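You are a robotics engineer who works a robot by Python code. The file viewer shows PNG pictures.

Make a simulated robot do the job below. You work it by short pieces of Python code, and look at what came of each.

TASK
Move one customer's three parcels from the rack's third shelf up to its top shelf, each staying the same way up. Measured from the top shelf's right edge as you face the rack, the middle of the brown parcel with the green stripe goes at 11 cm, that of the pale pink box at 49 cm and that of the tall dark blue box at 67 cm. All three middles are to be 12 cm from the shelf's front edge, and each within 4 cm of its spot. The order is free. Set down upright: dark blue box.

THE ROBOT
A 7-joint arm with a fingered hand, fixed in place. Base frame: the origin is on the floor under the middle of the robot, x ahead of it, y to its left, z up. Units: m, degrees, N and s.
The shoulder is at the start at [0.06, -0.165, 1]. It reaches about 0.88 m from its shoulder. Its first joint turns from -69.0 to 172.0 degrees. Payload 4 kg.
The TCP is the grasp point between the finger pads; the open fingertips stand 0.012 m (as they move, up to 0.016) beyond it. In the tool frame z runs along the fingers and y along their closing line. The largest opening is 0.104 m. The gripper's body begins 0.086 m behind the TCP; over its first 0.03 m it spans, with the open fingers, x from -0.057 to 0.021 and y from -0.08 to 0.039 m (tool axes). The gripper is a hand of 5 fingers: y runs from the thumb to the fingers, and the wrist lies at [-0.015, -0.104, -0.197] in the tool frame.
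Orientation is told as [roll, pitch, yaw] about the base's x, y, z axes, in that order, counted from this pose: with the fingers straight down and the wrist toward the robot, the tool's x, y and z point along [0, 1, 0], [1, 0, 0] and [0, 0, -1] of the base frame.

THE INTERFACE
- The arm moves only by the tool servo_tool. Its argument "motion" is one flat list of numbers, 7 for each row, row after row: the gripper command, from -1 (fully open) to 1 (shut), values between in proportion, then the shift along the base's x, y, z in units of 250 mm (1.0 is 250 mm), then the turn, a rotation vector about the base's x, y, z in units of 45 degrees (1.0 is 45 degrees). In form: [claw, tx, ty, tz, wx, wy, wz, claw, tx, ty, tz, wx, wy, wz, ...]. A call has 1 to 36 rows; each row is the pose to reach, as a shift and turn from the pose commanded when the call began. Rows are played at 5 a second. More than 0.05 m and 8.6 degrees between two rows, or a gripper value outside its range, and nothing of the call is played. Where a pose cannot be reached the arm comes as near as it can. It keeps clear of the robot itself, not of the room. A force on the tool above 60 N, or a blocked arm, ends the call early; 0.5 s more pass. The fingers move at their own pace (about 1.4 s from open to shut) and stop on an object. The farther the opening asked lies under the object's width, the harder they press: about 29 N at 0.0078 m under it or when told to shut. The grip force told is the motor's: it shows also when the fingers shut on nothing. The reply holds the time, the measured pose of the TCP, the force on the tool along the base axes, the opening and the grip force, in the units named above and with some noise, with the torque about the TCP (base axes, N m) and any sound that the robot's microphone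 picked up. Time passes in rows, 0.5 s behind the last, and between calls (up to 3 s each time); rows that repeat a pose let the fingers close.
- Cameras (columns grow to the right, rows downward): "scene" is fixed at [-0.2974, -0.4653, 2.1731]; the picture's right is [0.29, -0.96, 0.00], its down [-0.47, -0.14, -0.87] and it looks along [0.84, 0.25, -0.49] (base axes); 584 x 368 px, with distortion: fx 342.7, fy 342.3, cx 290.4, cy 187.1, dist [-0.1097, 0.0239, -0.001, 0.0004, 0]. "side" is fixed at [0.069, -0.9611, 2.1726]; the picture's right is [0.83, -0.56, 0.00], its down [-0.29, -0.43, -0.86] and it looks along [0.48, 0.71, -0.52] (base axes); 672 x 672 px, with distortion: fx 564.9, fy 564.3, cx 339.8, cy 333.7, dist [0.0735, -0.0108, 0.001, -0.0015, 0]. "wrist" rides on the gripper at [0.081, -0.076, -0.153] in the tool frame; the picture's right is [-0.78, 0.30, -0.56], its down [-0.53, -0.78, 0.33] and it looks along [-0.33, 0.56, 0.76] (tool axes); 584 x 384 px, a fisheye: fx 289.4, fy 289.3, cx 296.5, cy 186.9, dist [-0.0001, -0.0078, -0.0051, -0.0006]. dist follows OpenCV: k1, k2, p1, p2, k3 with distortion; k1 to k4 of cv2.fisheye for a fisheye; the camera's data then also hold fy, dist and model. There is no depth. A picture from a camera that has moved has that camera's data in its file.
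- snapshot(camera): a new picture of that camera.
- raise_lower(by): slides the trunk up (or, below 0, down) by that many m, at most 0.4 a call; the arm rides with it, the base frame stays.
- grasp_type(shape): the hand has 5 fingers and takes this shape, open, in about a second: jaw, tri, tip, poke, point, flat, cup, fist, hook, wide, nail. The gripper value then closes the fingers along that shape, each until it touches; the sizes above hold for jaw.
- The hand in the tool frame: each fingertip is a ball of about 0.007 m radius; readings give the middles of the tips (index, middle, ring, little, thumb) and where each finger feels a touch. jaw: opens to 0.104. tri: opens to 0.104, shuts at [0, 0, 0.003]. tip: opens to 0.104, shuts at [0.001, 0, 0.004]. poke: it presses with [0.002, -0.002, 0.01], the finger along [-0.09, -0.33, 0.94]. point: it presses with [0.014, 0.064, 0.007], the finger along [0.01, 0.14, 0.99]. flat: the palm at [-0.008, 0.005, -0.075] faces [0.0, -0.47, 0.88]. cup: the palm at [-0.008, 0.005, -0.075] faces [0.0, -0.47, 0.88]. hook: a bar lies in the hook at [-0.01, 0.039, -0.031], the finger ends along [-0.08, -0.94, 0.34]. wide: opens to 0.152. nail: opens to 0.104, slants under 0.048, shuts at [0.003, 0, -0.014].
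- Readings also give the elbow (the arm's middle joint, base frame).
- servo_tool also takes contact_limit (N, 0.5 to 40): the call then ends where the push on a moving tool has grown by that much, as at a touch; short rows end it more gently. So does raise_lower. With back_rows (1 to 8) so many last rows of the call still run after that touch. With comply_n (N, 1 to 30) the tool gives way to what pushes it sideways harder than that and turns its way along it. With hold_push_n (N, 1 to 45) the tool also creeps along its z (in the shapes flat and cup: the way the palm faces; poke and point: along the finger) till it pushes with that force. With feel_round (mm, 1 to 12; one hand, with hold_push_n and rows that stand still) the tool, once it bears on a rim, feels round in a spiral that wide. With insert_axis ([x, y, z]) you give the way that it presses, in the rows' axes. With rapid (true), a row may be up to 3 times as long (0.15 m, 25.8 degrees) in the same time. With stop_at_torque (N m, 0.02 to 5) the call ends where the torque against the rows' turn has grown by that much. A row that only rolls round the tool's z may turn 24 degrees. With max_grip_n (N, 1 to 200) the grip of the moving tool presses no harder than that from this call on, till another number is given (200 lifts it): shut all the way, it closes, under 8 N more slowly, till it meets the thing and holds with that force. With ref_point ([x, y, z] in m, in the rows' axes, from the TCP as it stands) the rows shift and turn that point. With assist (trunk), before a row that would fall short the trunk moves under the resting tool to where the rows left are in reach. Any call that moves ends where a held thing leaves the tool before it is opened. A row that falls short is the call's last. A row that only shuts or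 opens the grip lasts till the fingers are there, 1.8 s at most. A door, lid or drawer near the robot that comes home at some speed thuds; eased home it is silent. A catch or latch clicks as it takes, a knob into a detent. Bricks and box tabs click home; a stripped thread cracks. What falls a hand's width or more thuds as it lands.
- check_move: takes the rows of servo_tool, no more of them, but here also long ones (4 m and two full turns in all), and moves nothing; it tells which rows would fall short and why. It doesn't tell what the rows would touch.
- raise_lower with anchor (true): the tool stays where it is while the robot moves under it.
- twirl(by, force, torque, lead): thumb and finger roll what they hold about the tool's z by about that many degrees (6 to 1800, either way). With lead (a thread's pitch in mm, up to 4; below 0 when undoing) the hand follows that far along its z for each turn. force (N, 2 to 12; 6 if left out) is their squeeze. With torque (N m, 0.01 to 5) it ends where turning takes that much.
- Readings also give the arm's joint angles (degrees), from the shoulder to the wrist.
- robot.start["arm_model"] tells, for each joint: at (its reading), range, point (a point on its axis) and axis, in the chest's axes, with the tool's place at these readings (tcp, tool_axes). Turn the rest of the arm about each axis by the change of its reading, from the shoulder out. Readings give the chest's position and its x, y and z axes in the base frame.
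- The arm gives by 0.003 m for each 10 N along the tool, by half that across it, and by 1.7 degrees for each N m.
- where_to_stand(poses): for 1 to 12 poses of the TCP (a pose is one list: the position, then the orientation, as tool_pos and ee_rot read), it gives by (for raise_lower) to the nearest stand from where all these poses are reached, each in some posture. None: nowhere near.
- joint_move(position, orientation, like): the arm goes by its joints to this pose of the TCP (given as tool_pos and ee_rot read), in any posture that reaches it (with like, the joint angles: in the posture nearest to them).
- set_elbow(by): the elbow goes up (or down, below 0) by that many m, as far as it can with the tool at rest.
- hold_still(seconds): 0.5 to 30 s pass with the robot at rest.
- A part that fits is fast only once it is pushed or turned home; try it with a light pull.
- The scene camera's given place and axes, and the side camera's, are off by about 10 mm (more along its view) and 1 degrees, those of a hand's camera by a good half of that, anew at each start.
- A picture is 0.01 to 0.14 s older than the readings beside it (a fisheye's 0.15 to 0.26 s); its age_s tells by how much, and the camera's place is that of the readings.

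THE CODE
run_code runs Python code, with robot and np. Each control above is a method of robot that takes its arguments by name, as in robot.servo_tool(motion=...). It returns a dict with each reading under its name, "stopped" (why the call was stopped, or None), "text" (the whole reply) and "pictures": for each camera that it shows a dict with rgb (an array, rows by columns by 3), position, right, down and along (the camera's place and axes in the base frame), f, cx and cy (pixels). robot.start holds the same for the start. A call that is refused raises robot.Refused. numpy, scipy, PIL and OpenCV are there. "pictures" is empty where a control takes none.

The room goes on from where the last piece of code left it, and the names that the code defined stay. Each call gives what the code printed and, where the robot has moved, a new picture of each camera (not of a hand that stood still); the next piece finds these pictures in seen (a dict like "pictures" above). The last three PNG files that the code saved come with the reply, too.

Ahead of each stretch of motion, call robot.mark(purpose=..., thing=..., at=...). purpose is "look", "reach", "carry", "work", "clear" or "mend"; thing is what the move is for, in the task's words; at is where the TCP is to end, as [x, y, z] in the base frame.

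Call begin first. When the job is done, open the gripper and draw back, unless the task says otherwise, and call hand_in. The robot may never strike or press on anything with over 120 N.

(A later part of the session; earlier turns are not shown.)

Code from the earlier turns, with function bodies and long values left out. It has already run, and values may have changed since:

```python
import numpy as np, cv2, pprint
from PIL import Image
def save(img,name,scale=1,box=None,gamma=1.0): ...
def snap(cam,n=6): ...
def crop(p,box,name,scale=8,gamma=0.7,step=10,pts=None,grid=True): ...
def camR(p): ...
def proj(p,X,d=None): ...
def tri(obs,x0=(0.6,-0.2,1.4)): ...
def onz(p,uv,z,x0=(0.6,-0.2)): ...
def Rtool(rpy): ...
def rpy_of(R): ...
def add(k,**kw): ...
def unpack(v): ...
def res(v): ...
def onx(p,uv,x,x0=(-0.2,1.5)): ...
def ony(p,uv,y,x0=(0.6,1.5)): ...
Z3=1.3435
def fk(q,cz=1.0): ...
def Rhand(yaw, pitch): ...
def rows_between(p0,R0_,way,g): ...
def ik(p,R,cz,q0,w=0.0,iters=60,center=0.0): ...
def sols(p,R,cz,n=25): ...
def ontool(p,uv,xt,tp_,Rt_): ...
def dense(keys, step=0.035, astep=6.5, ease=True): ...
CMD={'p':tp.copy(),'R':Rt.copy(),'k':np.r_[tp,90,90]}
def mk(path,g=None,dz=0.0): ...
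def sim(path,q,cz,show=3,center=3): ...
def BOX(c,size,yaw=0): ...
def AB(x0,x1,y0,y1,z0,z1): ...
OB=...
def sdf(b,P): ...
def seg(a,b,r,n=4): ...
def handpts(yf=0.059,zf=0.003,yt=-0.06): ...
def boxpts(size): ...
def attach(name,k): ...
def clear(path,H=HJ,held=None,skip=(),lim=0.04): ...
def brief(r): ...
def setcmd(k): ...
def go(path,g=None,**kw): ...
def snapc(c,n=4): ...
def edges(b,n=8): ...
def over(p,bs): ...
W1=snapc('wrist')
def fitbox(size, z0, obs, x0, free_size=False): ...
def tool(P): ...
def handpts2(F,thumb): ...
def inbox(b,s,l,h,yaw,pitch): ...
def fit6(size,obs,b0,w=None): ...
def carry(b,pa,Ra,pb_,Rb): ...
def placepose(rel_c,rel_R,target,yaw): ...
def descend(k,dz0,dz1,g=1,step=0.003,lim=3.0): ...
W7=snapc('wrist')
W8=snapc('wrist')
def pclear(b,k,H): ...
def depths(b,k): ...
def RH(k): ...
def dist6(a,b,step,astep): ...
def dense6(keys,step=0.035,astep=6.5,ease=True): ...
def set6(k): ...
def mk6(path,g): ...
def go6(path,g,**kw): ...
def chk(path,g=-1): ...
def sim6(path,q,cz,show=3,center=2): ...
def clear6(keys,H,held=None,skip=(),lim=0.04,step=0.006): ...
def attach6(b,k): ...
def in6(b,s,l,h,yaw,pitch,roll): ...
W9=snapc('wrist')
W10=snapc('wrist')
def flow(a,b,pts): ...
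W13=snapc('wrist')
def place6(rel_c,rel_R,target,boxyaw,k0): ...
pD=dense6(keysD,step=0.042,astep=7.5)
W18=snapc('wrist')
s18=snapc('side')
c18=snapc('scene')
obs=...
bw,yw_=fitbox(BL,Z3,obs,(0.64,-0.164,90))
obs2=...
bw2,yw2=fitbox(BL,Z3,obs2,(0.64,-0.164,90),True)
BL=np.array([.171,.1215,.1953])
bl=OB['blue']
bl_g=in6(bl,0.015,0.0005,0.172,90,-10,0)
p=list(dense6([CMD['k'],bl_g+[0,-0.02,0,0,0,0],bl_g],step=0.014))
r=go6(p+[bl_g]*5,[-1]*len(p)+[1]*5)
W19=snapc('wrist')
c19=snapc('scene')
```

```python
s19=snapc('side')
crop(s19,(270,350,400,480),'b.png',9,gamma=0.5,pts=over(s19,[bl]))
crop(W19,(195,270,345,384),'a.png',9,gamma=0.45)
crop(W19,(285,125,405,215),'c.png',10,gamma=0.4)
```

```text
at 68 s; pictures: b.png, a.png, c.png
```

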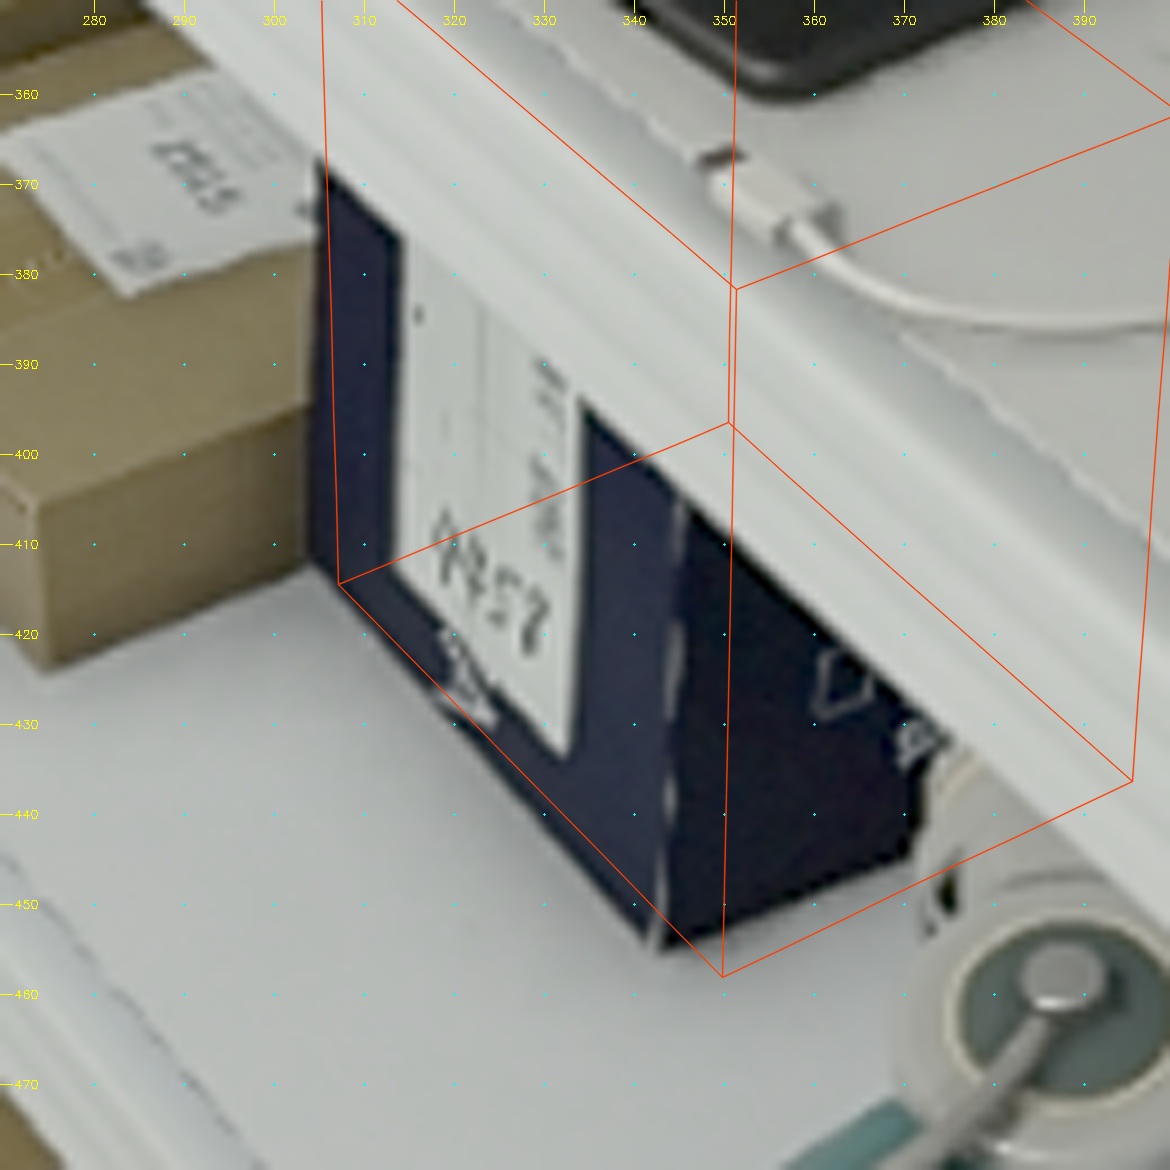

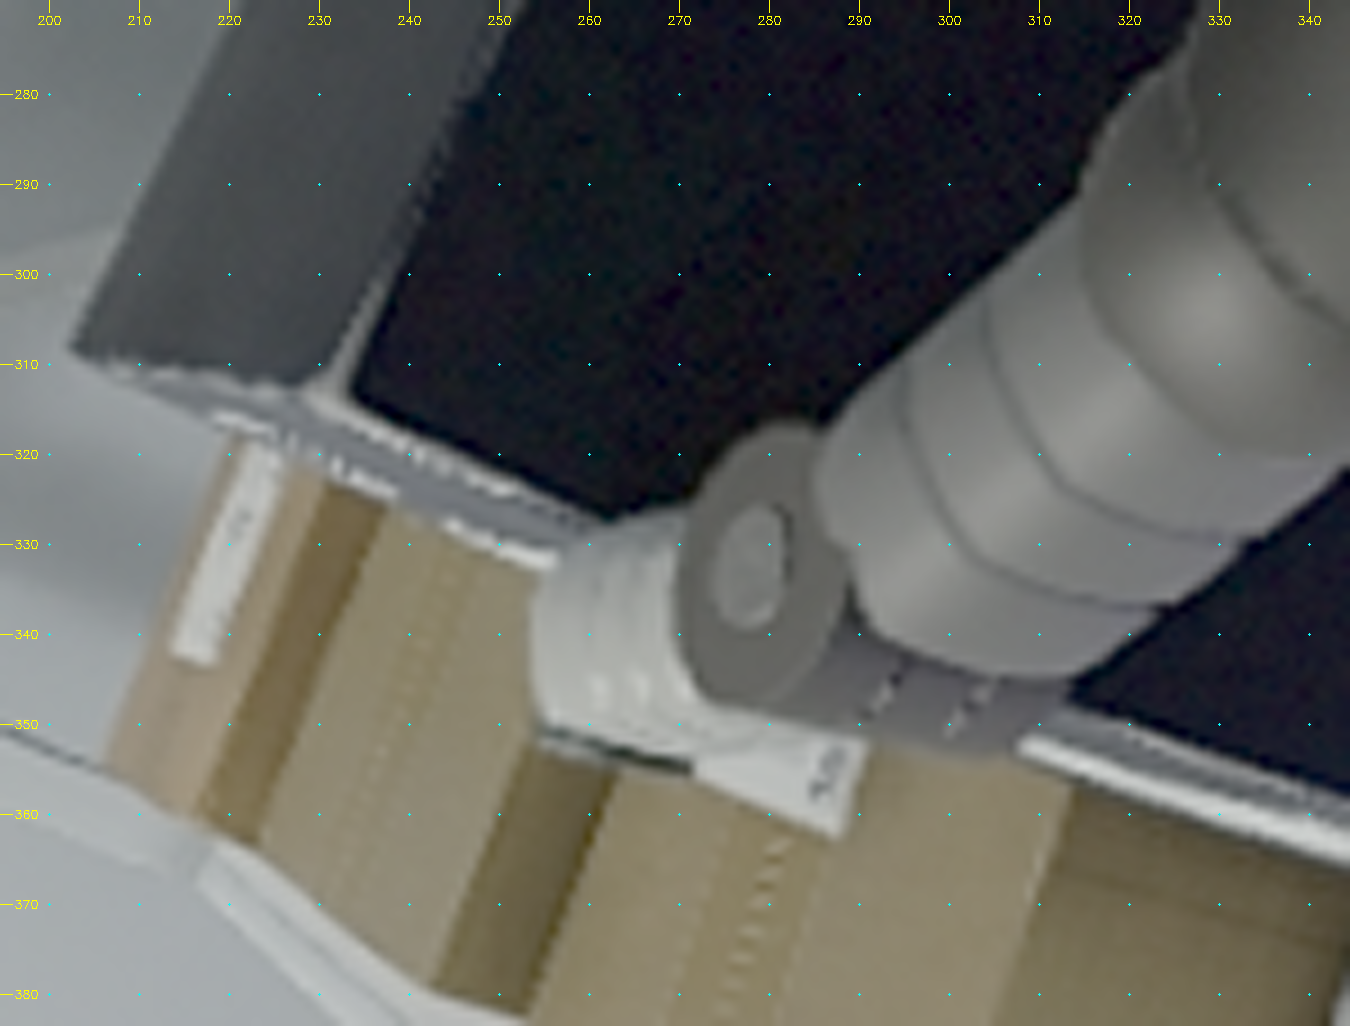

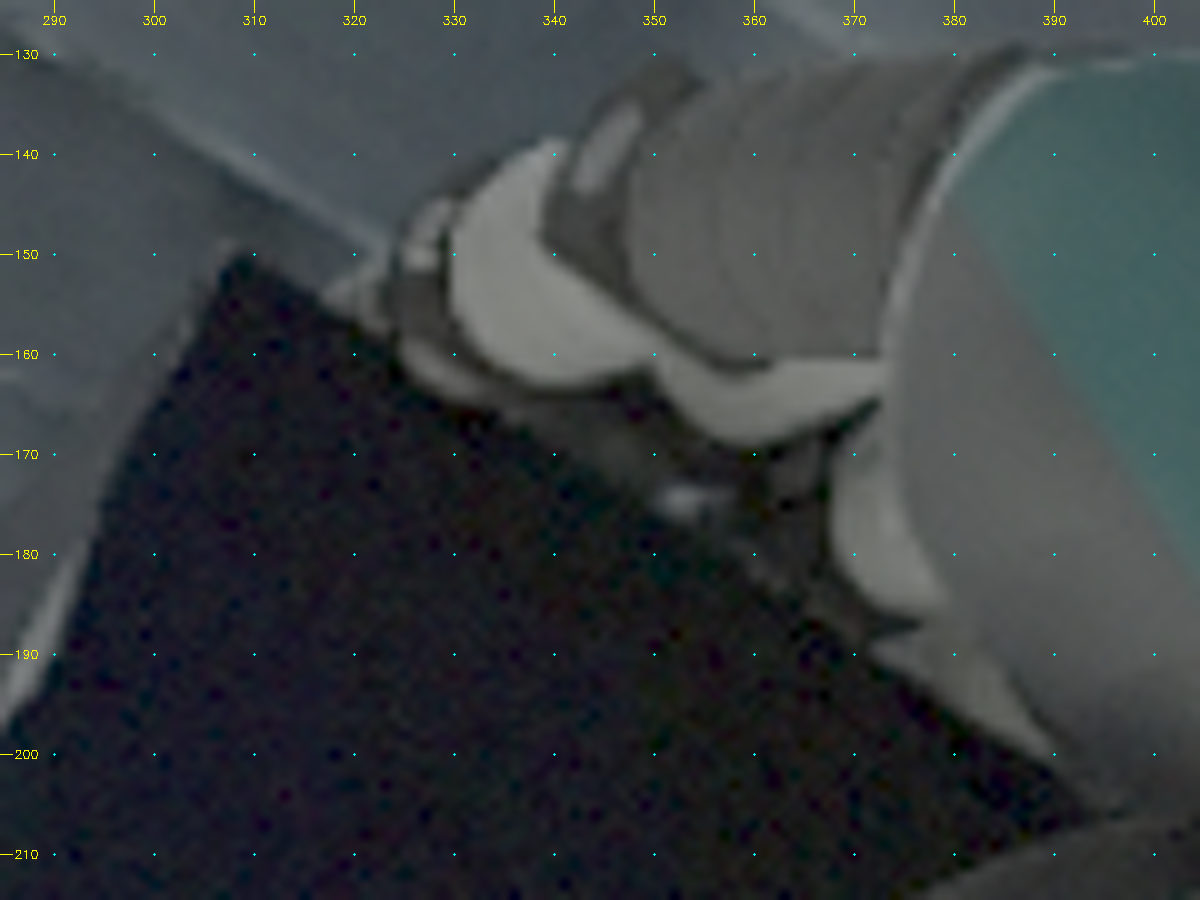

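```python
obs=[(W19,(-1,-1,1),(307.5,149)),(W19,(-1,1,1),(230.5,313.5)),(W19,(1,1,1),(202,308.5)),(W19,(-1,1,-1),(452.5,383)),(s19,(-1,1,-1),(342.7,455.7)),(s19,(1,1,-1),(303.5,412)),(c19,(-1,1,-1),(303.7,272.7)),(c19,(-1,1,1),(305.5,224)),(c19,(-1,-1,-1),(313.7,251.5))]
b19=fit6(BL,obs,bl)
p19=np.array(r['tool_pos']); R19=Rtool(r['ee_rot'])
C=np.array([[x,y,z] for x in(-1,1) for y in(-1,1) for z in(-1,1)])*b19[1]@b19[2].T+b19[0]; print(C.round(4))
L=(p19+np.array(r['fingertips'])@R19.T-b19[0])@b19[2]; print('tips in box: depth',(L[:,0]+BL[0]/2).round(4),'lat',L[:,1].round(4),'below top',(BL[2]/2-L[:,2]).round(3))
tp1,R1=p19,R19
print('thumb IP',ontool(W19,(277.8,332.5),0.015,p19,R19))
print('b3 moved', flow(s18,s19,[(285,381),(274,405),(270,367)]),flow(c18,c19,[(240,249),(251,275),(222,245)]))
```

```text
c [ 0.6413 -0.159   1.443 ] rpy [ 1.9 -0.2 87.2] res [-0.6  0.1  0.4 -0.4 -0.1  0.1 -0.3  0.6  0.9  0.5  1.2 -0.8  0.1  0.4  0.2  1.4  0.2  1.1]
[[ 0.6946 -0.2468  1.3431]
 [ 0.7009 -0.2479  1.5383]
 [ 0.5733 -0.2409  1.347 ]
 [ 0.5796 -0.242   1.5422]
 [ 0.703  -0.076   1.3437]
 [ 0.7093 -0.0771  1.5389]
 [ 0.5817 -0.0701  1.3477]
 [ 0.588  -0.0712  1.5429]]
tips in box: depth [0.0116 0.0171 0.0168 0.0004 0.0004] lat [-0.0699 -0.0684 -0.069  -0.0668  0.0664] below top [0.016 0.033 0.049 0.068 0.023]
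thumb IP [ 0.015 -0.069 -0.034]
b3 moved [[-0.800000011920929, -1.0399999618530273], [-1.3200000524520874, -1.2899999618530273], [-0.6700000166893005, -1.0299999713897705]] [[-1.100000023841858, -0.36000001430511475], [-1.5700000524520874, -0.18000000715255737], [-1.0199999809265137, -0.3700000047683716]]
at 68 s; pictures: none, as the robot has not moved
```

```python
def topview(p,xt,name=None):
    # resample the wrist picture onto the plane x_tool=xt  (cols: y, rows: z)
    Rc=camR(p); 
    Rtc=camR(W19)@R19; ptc=R19.T@(W19['position']-p19)
    Rt_=Rc.T@Rtc; tp_=np.array(p['position'])-Rt_@ptc
    ys=np.arange(-0.10,-0.02,0.0002); zs=np.arange(0.02,-0.08,-0.0002); Y,Z=np.meshgrid(ys,zs)
    P=np.c_[np.full(Y.size,xt),Y.ravel(),Z.ravel()]@Rt_.T+tp_; uv=proj(p,P).astype(np.float32)
    im=cv2.remap(p['rgb'].astype(np.float32),uv[:,0].reshape(Y.shape),uv[:,1].reshape(Y.shape),cv2.INTER_CUBIC)
    im=(255*(np.clip(im,0,255)/255)**0.55).astype(np.uint8).copy()
    for y in np.arange(-0.09,-0.021,0.01):
        x=int((y+0.10)/0.0002); cv2.line(im,(x,0),(x,499),(255,255,0) if abs(y+0.06)>1e-4 else (255,0,0),1); cv2.putText(im,'%d'%round(y*1000),(x-12,12),0,0.35,(255,255,255),1)
    for z in np.arange(0.01,-0.079,-0.01):
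        v=int((0.02-z)/0.0002); cv2.line(im,(0,v),(399,v),(0,255,255),1); cv2.putText(im,'%d'%round(z*1000),(0,v-2),0,0.35,(255,255,255),1)
    return im
ims=[topview(W18,0),topview(W8,0),topview(W9,0),topview(W19,0.005),topview(W7,0),topview(W10,0),topview(W13,0),topview(W1,0)]
Image.fromarray(np.vstack([np.hstack(ims[:4]),np.hstack(ims[4:])])).save('a.png')
```

```text
at 68 s; pictures: a.png
```

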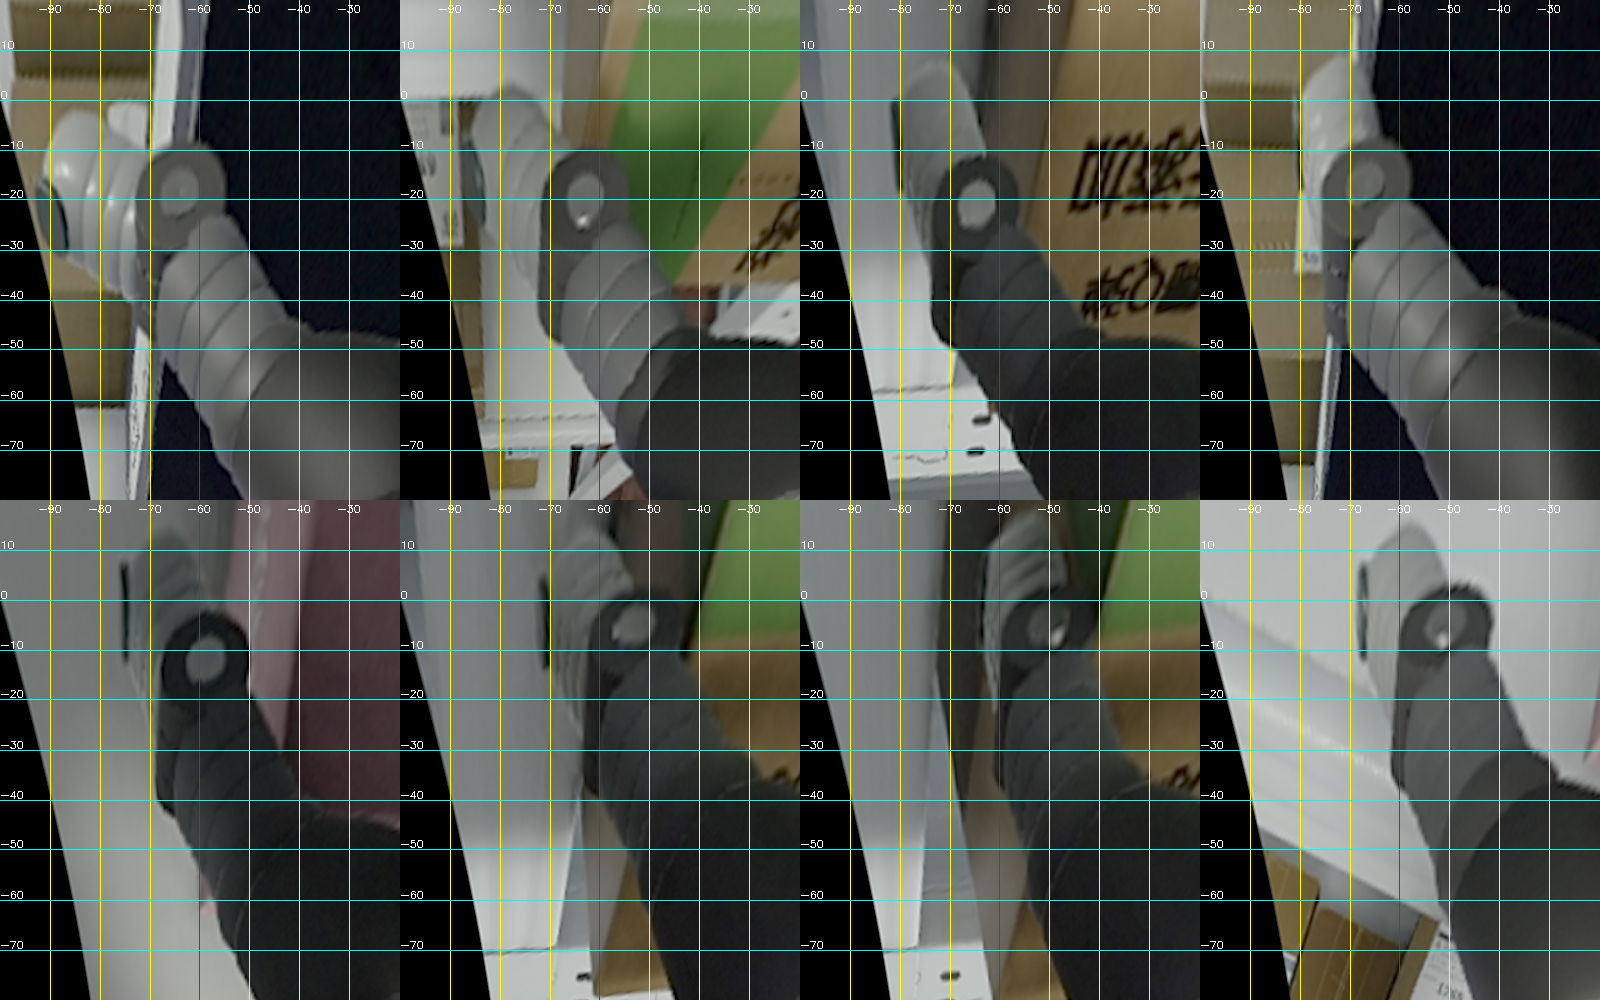

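```python
robot.mark(purpose='mend',thing='tall dark blue box',at=[0.632,-0.222,1.5155])
CMD['k'][:3]+=np.array([0.0012,-0.0003,0]); set6(CMD['k'])
r=go6([CMD['k'].copy()],-0.95)
W20=snapc('wrist'); s20=snapc('side'); c20=snapc('scene')
bs=BOX([.638,-.1585,Z3+BL[2]/2],BL,87.2)
crop(W20,(180,110,480,384),'a.png',5,gamma=0.45,step=10,pts=over(W20,[bs])); crop(c20,(250,195,370,290),'c.png',9,pts=over(c20,[bs])); crop(s20,(270,350,400,480),'b.png',7,gamma=0.5,pts=over(s20,[bs]))
```

```text
stopped None | time 69.2 | tool_pos [0.6449, -0.2333, 1.5166] | ee_rot [100.0, -0.1, -0.1] | contact_force [-0.5, -1.3, -0.5] | torque [-0.03, 0.02, 0.03] | grip_width 0.1499 | grip_force 0.1 | joint angles [97.1, 64.2, -85.5, 75.3, -0.6, 40.7, -166.2] | elbow [0.2232, -0.4638, 1.4065] | chest position [0.0039, -0.0056, 1.3849] | 
mean force [-0.65, -1.32, -0.75]
fingertips [[0.0057, 0.0801, -0.0132], [-0.0113, 0.0809, -0.0107], [-0.0281, 0.0814, -0.0148], [-0.0449, 0.0771, -0.037], [-0.0004, -0.0812, -0.0136]]
joints allow a turn about the tool's z of [80.0, -10.0]
pos err [0.0005 0.0017 0.0011] rot err [-0.  -0.1 -0.1]
at 69 s; pictures: scene, wrist, side, a.png, c.png, b.png
```

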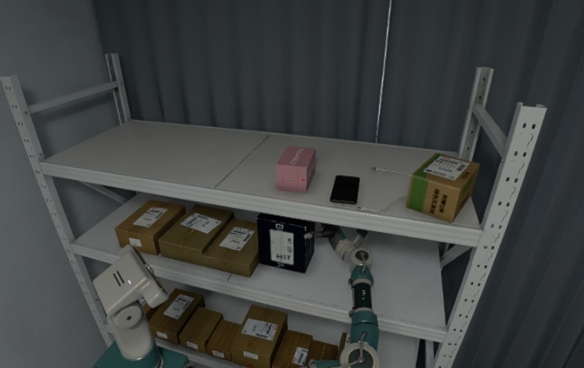

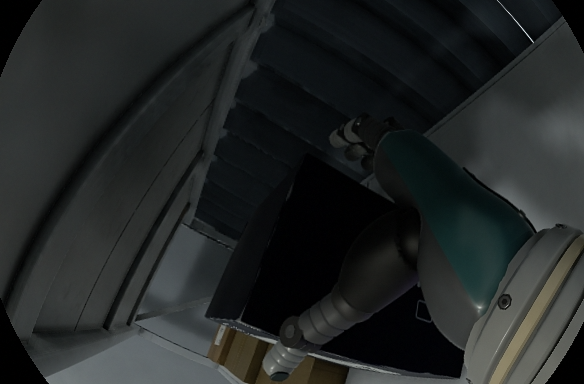

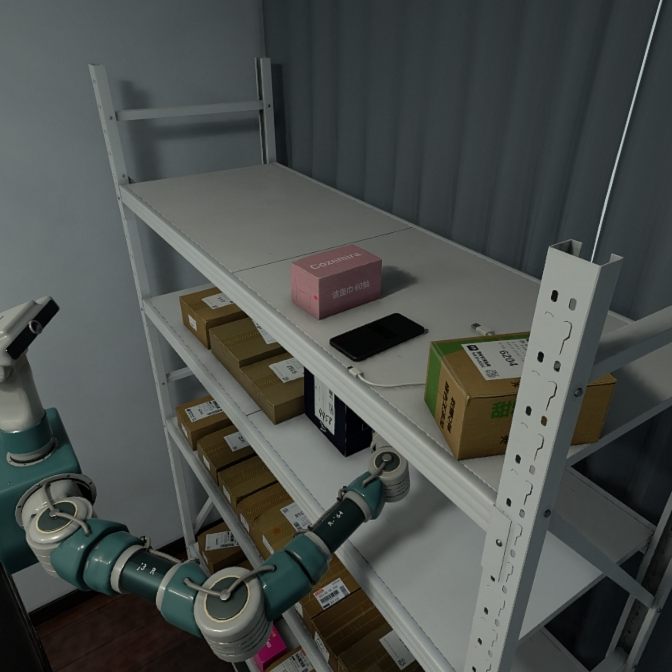

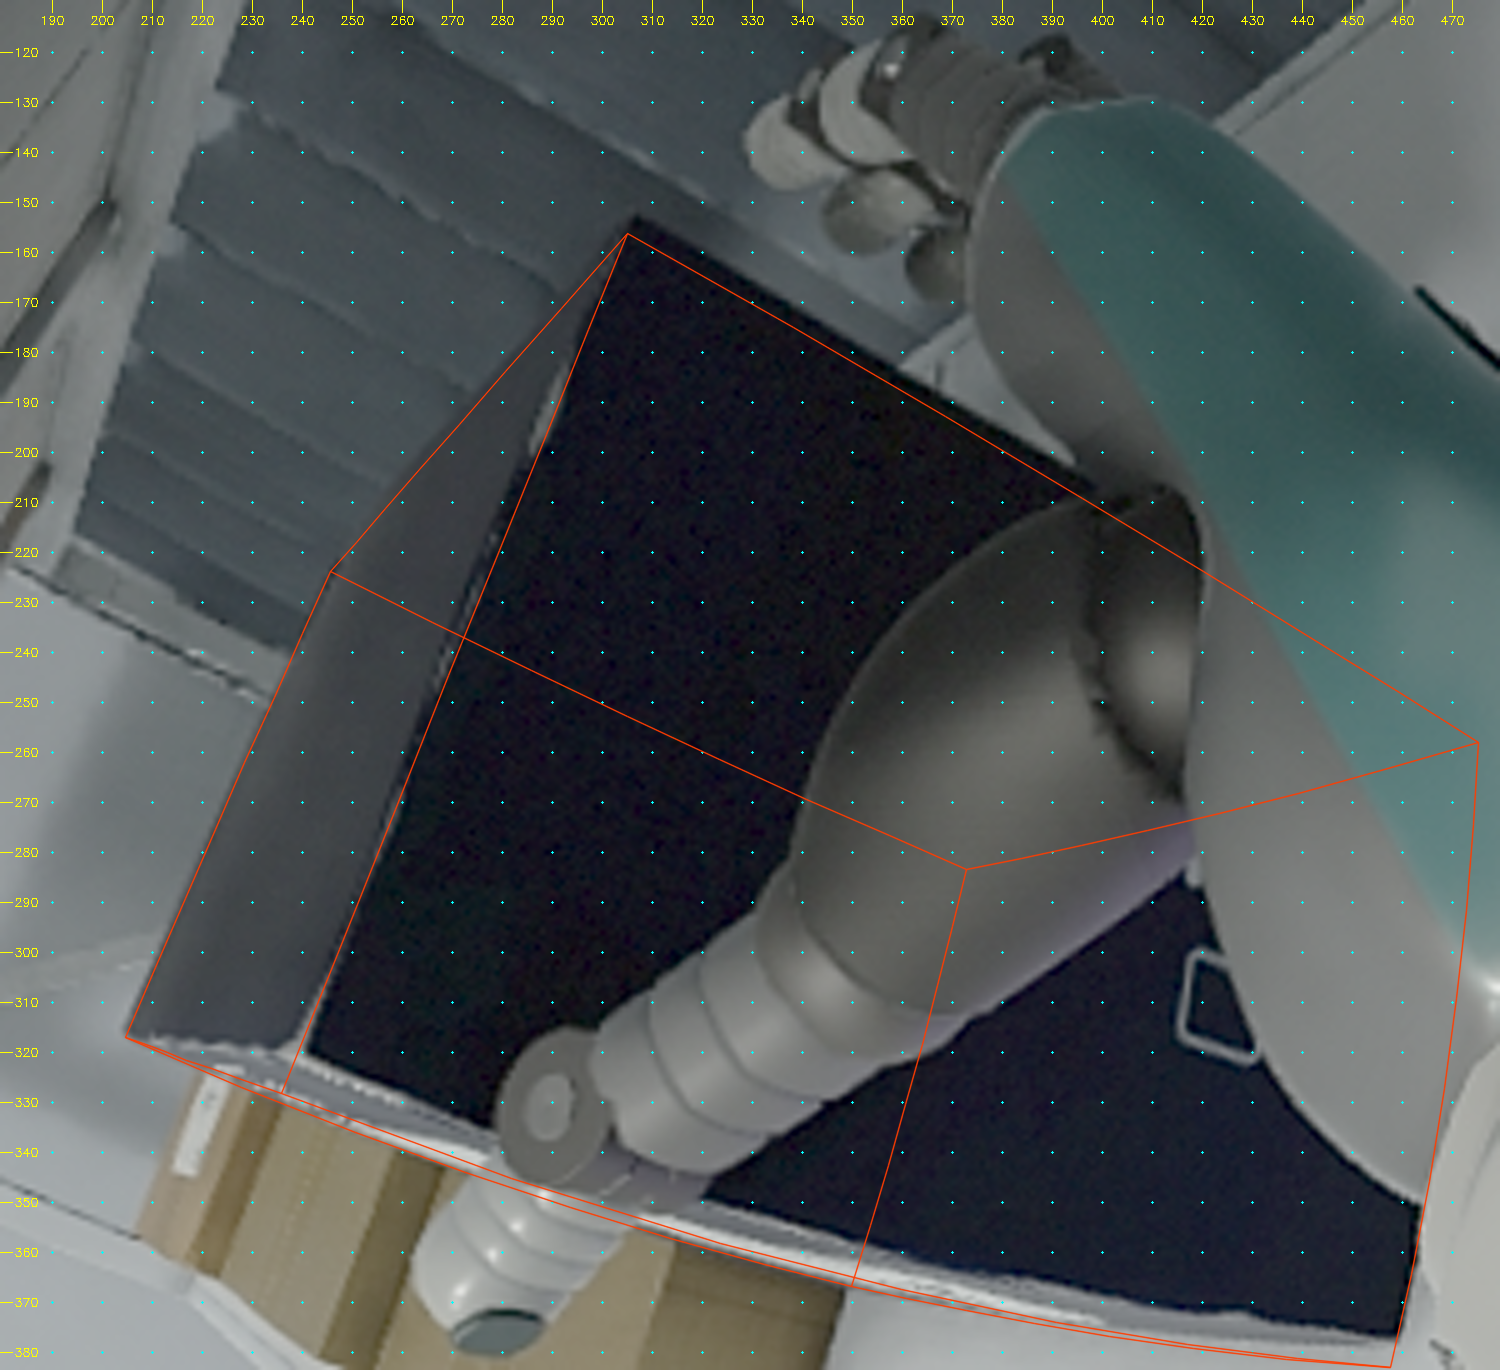

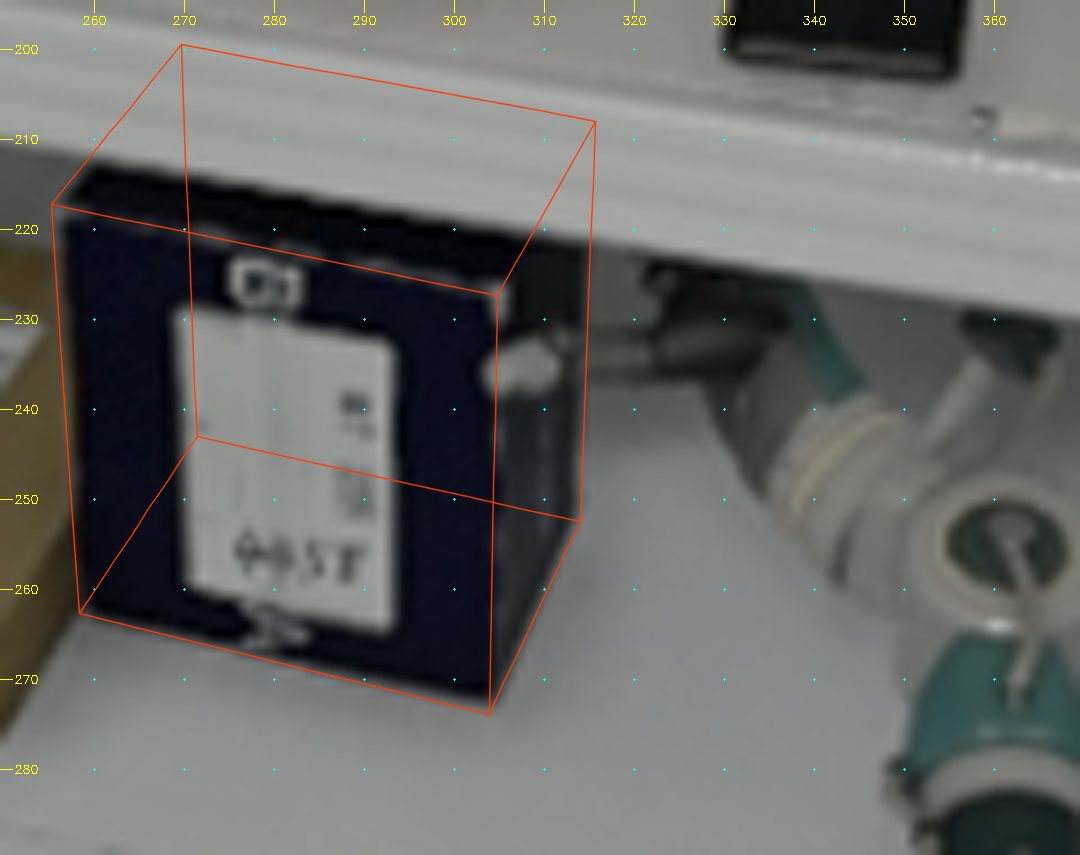

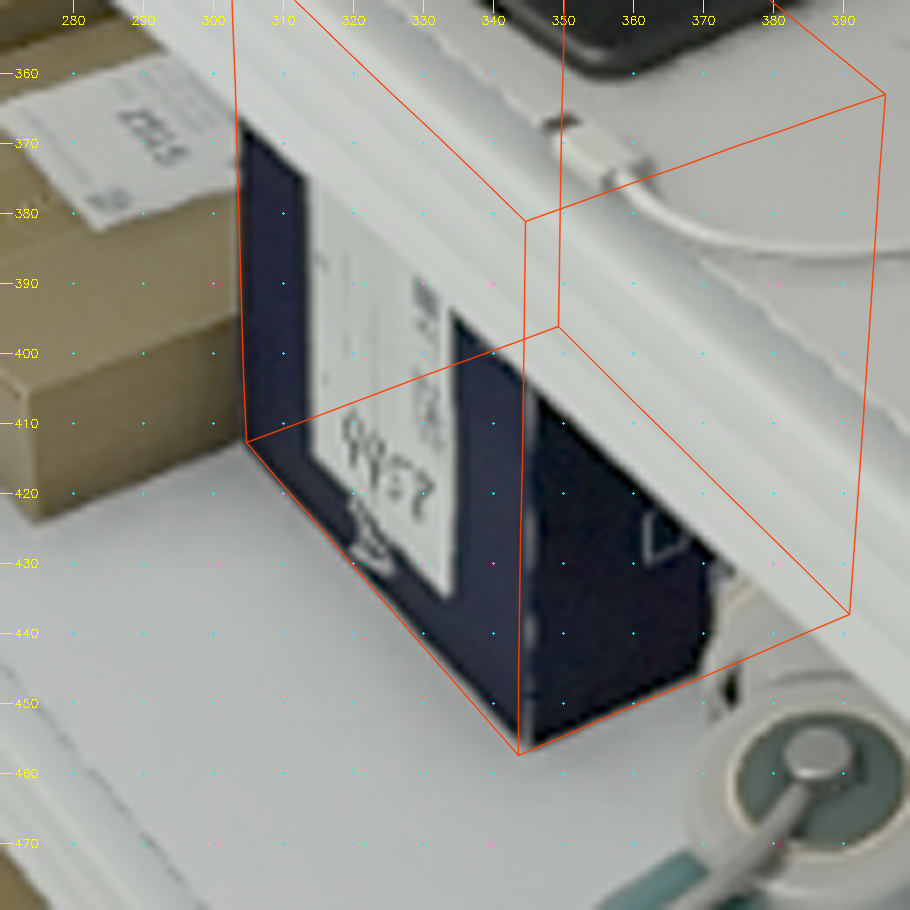

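```python
obs=[(W20,(-1,-1,1),(306.5,152.5)),(W20,(-1,1,1),(238,319.5)),(W20,(1,1,1),(204.5,317)),(W20,(1,-1,1),(246.5,223)),(W20,(-1,1,-1),(459.5,378.5))]
bl,ybl=fitbox(BL,Z3,obs,(0.64,-0.16,88)); OB['blue']=bl
p20=np.array(r['tool_pos']); R20=Rtool(r['ee_rot'])
def edges_in_tool(b,p,R,z):
    E=np.array([[-1,1,0],[-1,-1,0]])*b[1]@b[2].T+b[0]; E[:,2]=z; return E,(E-p)@R
print(edges_in_tool(bl,p20,R20,p20[2]))
set6(np.r_[p20+[-0.0002,-0.0007,-0.0005],90,-10,0])
zg=Z3+0.172; E,_=edges_in_tool(bl,p20,R20,zg)
kk=np.r_[0,0,0,ybl-5,-10,0]; R=RH(kk); off=R@np.array([0,-0.0575,-0.027]); bl_g=np.r_[E[0][:2]-off[:2],zg,kk[3:]]
print(bl_g,edges_in_tool(bl,bl_g[:3],R,zg)[1]); chk([bl_g])
```

```text
[ 0.6409 -0.1583 88.3949] [-0.5 -0.1  1.3  1.   0.6 -0.9 -0.8  0.4  0.  -0.4]
(array([[ 0.5778, -0.2421,  1.5166],
       [ 0.6992, -0.2455,  1.5166]]), array([[ 0.0017, -0.0671, -0.0087],
       [ 0.002 ,  0.0544, -0.0119]]))
[  0.638   -0.2223   1.5155  83.3949 -10.       0.    ] [[ 0.0046 -0.0575 -0.0262]
 [ 0.0028  0.0635 -0.0158]]
1 every row is in reach
at 69 s; pictures: scene, wrist, side
```

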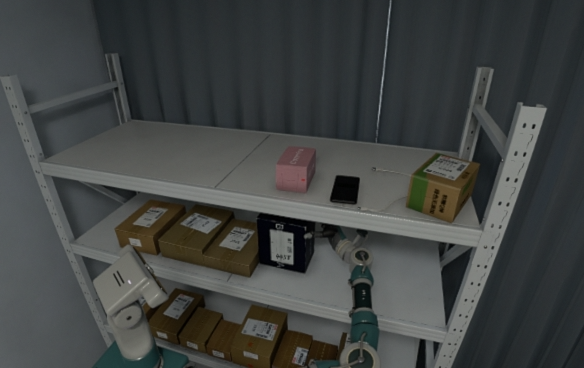

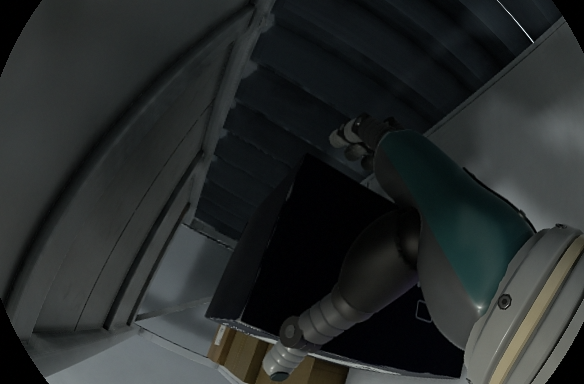

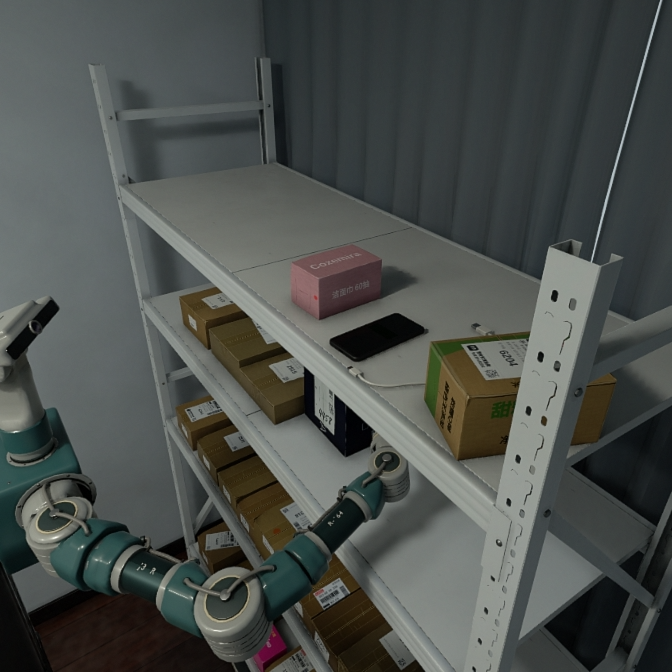

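```python
robot.mark(purpose='mend',thing='tall dark blue box',at=[float(x) for x in bl_g[:3]])
p=list(dense6([CMD['k'],bl_g+[-0.001,-0.007,0,2,0,0],bl_g],step=0.006,astep=2.5,ease=False))
r=go6(p+[bl_g]*7,[-0.88]*(len(p)+1)+[1]*6)
W21=snapc('wrist'); c21=snapc('scene'); s21=snapc('side')
crop(W21,(180,110,480,384),'a.png',5,gamma=0.45,step=10,pts=over(W21,[bl])); crop(c21,(250,195,370,290),'c.png',9,pts=over(c21,[bl]))
Image.fromarray(topview(W21,0.003)).save('b.png')
```

```text
stopped None | time 72.5 | tool_pos [0.6396, -0.2254, 1.5143] | ee_rot [100.2, -0.4, -7.3] | contact_force [1.5, -2.5, -0.1] | torque [0.05, -0.31, -0.22] | grip_width 0.1202 | grip_force 28.7 | joint angles [95.4, 68.0, -81.8, 85.8, -6.5, 27.3, -161.6] | elbow [0.2052, -0.4698, 1.3935] | chest position [0.0044, -0.0071, 1.3755] | 
mean force [0.3, -3.99, 0.34]
fingertips [[0.0065, 0.0669, -0.0019], [-0.0112, 0.0662, 0.0002], [-0.0277, 0.0662, -0.0032], [-0.0415, 0.0592, -0.0197], [0.0017, -0.0688, -0.0045]]
touch [[0.0054, 0.0629, -0.0068], [-0.0107, 0.0616, 0.0003], [-0.028, 0.0619, -0.0129], [-0.0435, 0.058, -0.016], [0.0006, -0.0631, -0.0192]]
joints allow a turn about the tool's z of [100.0, -10.0]
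pos err [ 0.0016 -0.0031 -0.0012] rot err [ 0.2 -0.4 -0.7]
at 73 s; pictures: scene, wrist, side, a.png, c.png, b.png
```

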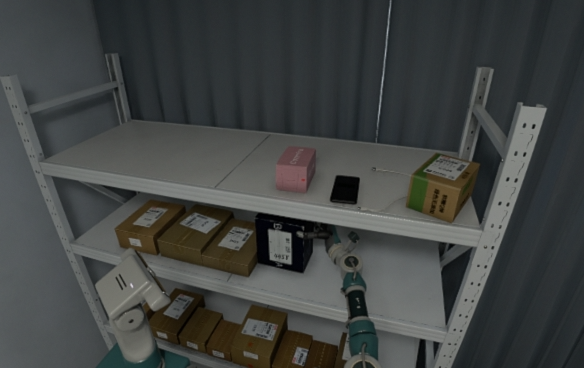

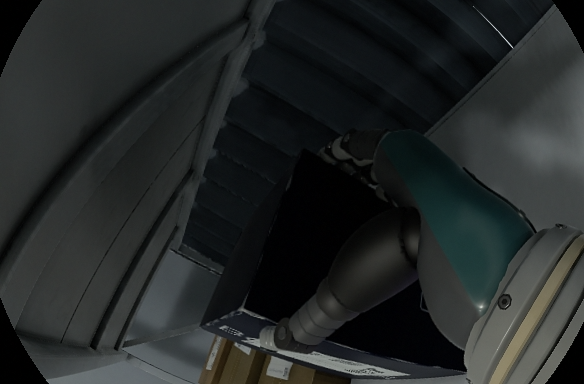

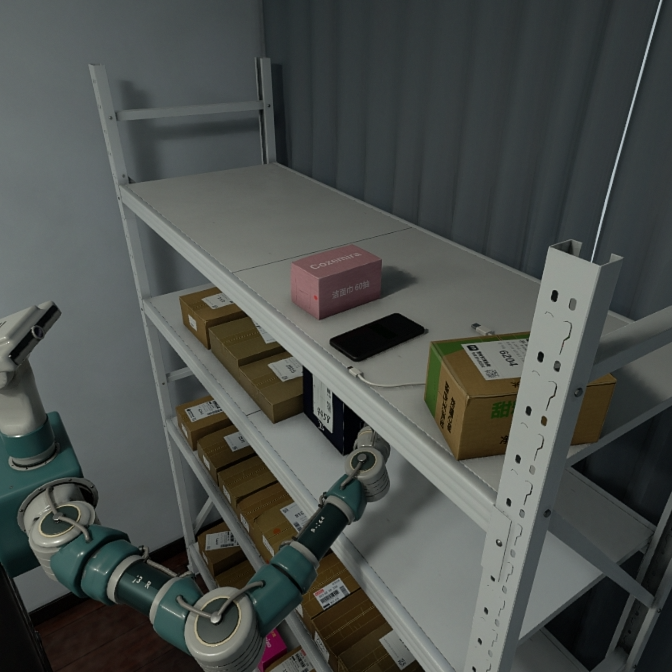

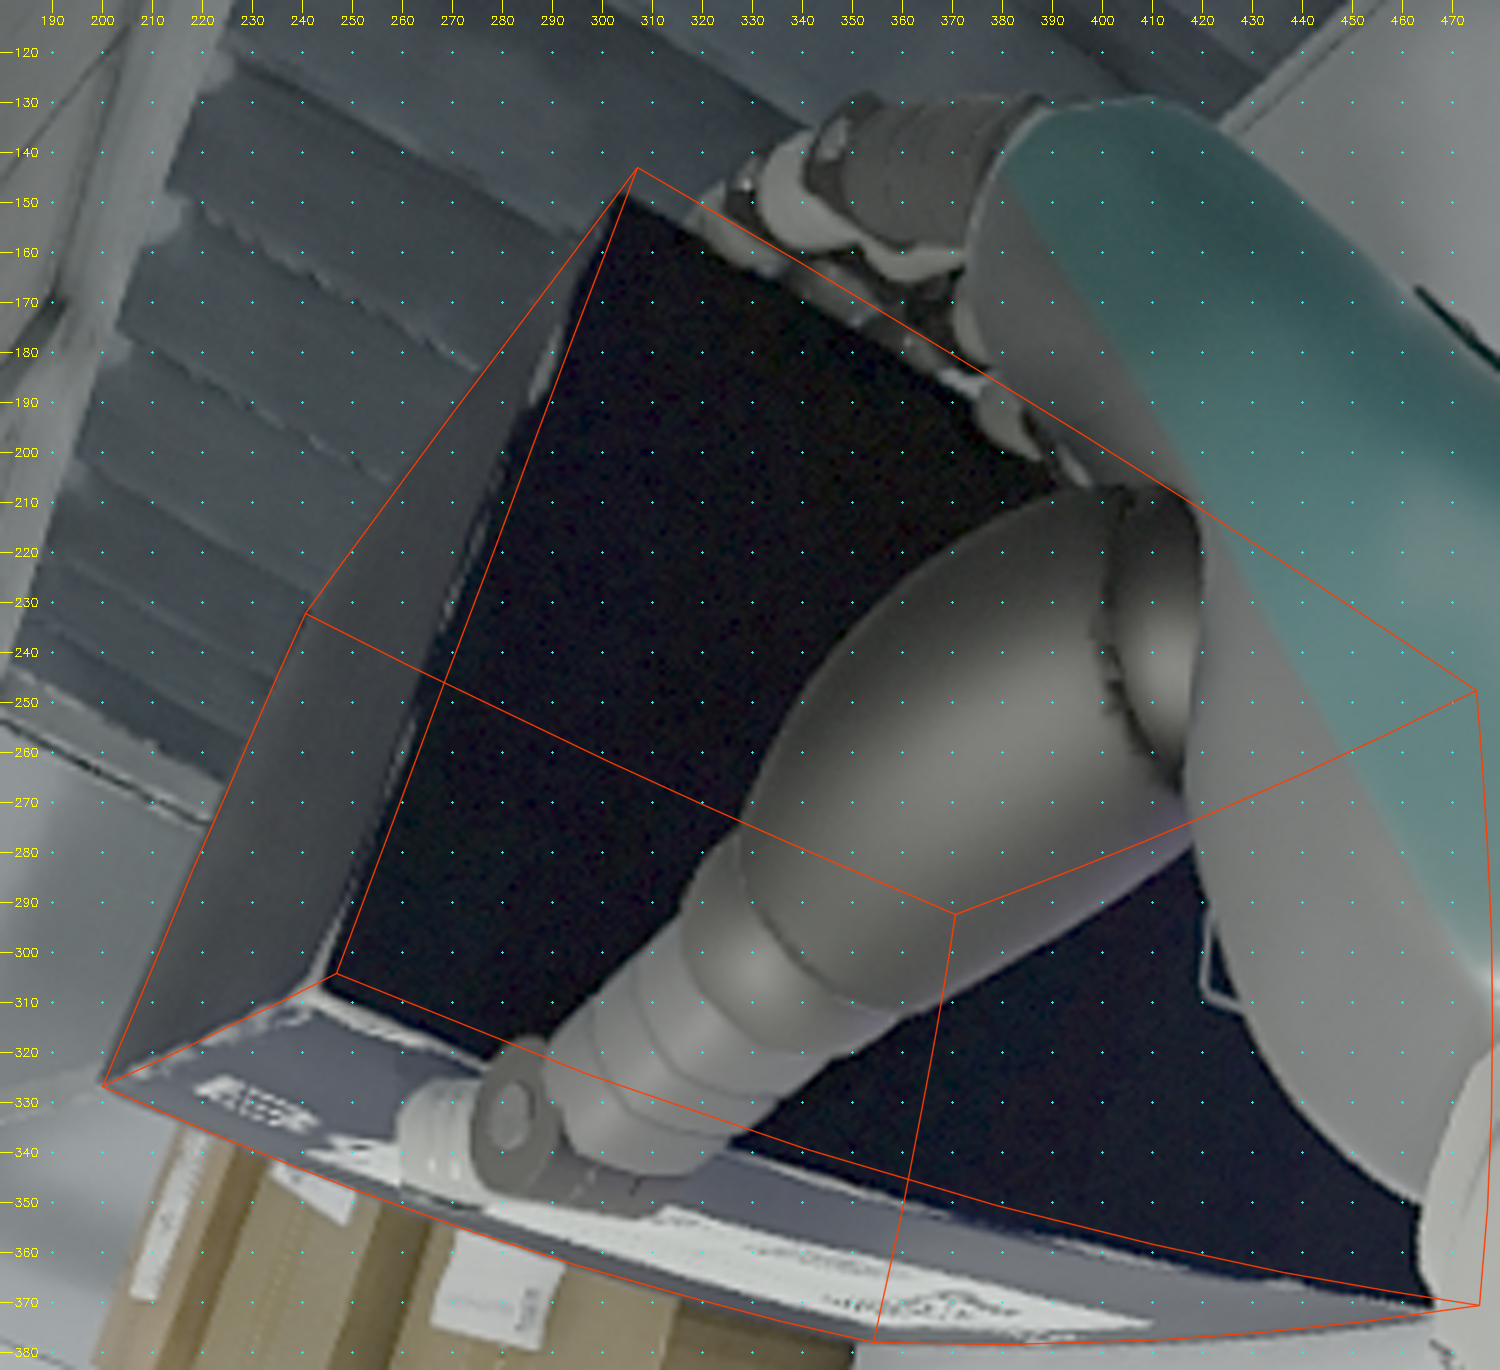

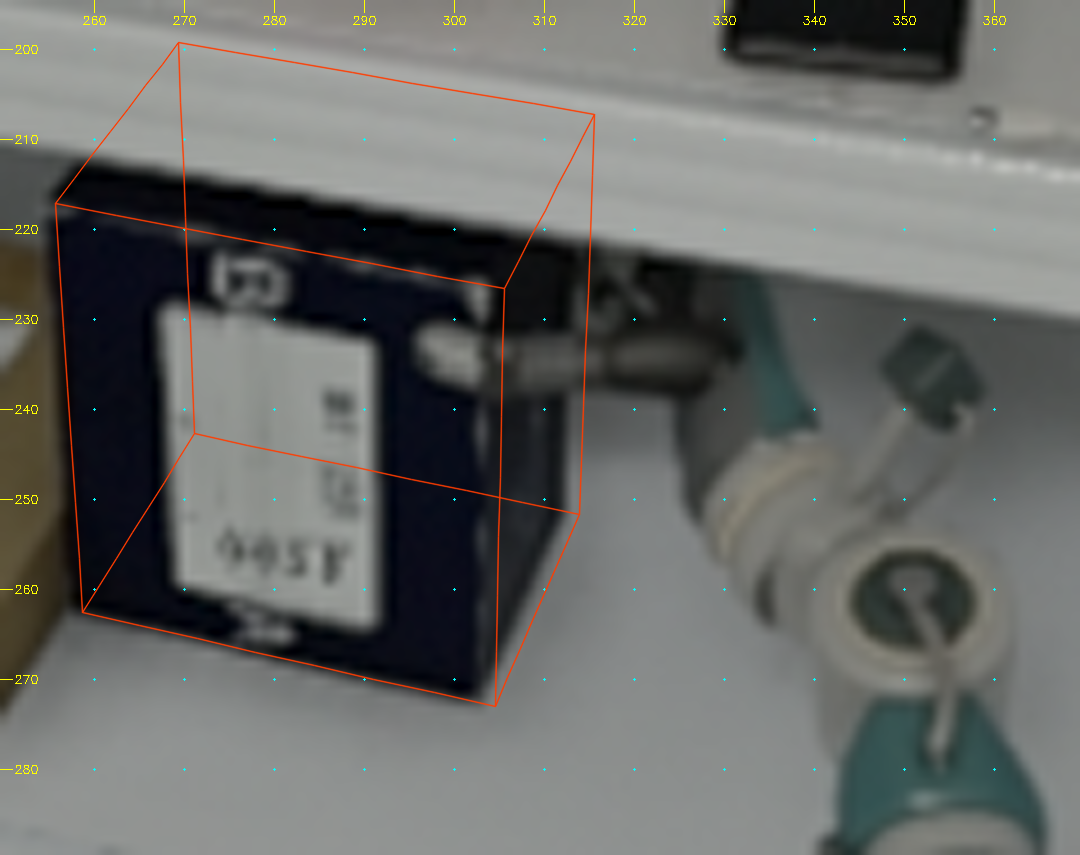

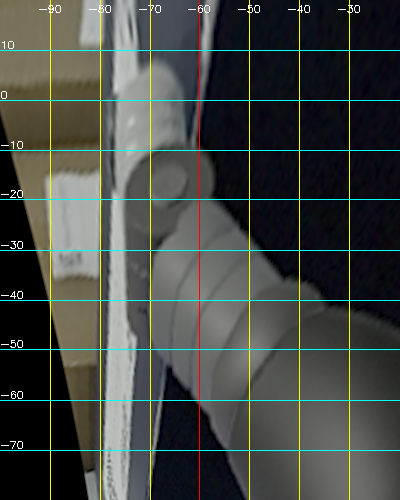

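```python
from scipy.optimize import linprog
def minmu(cons,W,com,gdir,N=27.,spread=0.3,tors=0.0):
    # cons: (point, normal onto the box), thumb last; tool frame
    n=len(cons)
    def feas(mu):
        cols=[];own=[]
        for i,(p,nn) in enumerate(cons):
            nn=np.array(nn,float); nn/=np.linalg.norm(nn); a=np.cross(nn,[1,0,0]); a/=np.linalg.norm(a); b=np.cross(nn,a)
            for t in np.linspace(0,2*np.pi,16,endpoint=False):
                for s in ((0,) if tors==0 else (0,.7,-.7)):
                    f=nn+mu*np.sqrt(1-s*s)*(np.cos(t)*a+np.sin(t)*b); cols.append(np.r_[f,np.cross(p,f)+s*tors*nn]); own.append(i)
        Aq=np.array(cols).T; own=np.array(own); Fg=W*np.array(gdir); beq=-np.r_[Fg,np.cross(com,Fg)]
        fy=-Aq[1]; Aeq=np.vstack([Aq,fy*(own<n-1)]); beq=np.r_[beq,N]
        Au=[];bu=[]
        for i in range(n-1): Au+=[fy*(own==i),-fy*(own==i)]; bu+=[N/(n-1)*(1+spread),-N/(n-1)*(1-spread)]
        return linprog(np.zeros(len(own)),A_ub=Au,b_ub=bu,A_eq=Aeq,b_eq=beq).status==0
    lo,hi=0,2.5
    for _ in range(9):
        m=(lo+hi)/2
        if feas(m): hi=m
        else: lo=m
    return round(hi,2)
fn=lambda a:(0,-np.cos(np.radians(a)),np.sin(np.radians(a))); tn=lambda a:(0,np.cos(np.radians(a)),np.sin(np.radians(a)))
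for tors in (0,0.005):
    print('torsion',tors)
    brown=[((.006,.05,-.008),fn(10)),((-.011,.048,.0045),fn(-8)),((-.028,.048,0),fn(-8)),((.001,-.045,-.022),tn(8))]
    print(' brown',[minmu(brown,8.4,(-0.01,-0.011,0.073),(0,-np.cos(np.radians(t)),-np.sin(np.radians(t))),N=24,tors=tors) for t in (6,14)])
    pink=[((.005,.043,.004),fn(0)),((-.011,.043,.004),fn(0)),((-.028,.043,0),fn(0)),((0,-.044,.001),tn(0))]
    print(' pink',minmu(pink,2,(0,0,0.048),(-np.cos(.65),0,np.sin(.65)),tors=tors))
    def blue(cons,rel,dep,W=4.5):
        t=np.radians(rel); fw=np.array([np.sin(t),0,np.cos(t)]); up=np.array([np.cos(t),0,-np.sin(t)])
        com=(0.0855-dep)*fw-0.074*up
        return [minmu(cons,W,com,(-np.cos(np.radians(rel+ph)),0,np.sin(np.radians(rel+ph))),tors=tors) for ph in (0,10,20,30,40)]
    now=[((.005,.063,-.007),fn(15)),((-.011,.062,0),fn(5)),((-.028,.062,-.013),fn(7)),((-.0435,.058,-.016),fn(40)),((.001,-.063,-.019),tn(5))]
    print(' blue now',blue(now,-10,0.013))
    sym=[((.005,.061,-.016),fn(17)),((-.011,.061,0),fn(0)),((-.028,.061,-.004),fn(0)),((-.0435,.061,-.025),fn(30)),((.001,-.061,-.017),tn(5))]
    print(' blue sym -10',blue(sym,-10,0.017))
    sym0=[((.005,.061,-.017),fn(17)),((-.011,.061,0),fn(0)),((-.028,.061,-.004),fn(0)),((-.0435,.06,-.019),fn(35)),((.001,-.061,-.017),tn(5))]
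    print(' blue sym -2',blue(sym0,-2,0.017))
    print(' blue sym +8',blue(sym0[:3]+sym0[4:],8,0.017))
```

```text
torsion 0
 brown [0.76, 0.75]
 pink 0.26
 blue now [0.84, 0.78, 0.7, 0.61, 0.51]
 blue sym -10 [0.71, 0.65, 0.59, 0.51, 0.42]
 blue sym -2 [0.73, 0.67, 0.6, 0.51, 0.42]
 blue sym +8 [1.17, 1.0, 0.82, 0.63, 0.46]
torsion 0.005
 brown [0.53, 0.51]
 pink 0.13
 blue now [0.67, 0.61, 0.54, 0.47, 0.46]
 blue sym -10 [0.57, 0.51, 0.45, 0.38, 0.36]
 blue sym -2 [0.58, 0.52, 0.46, 0.4, 0.38]
 blue sym +8 [0.88, 0.71, 0.52, 0.37, 0.3]
at 73 s; pictures: none, as the robot has not moved
```

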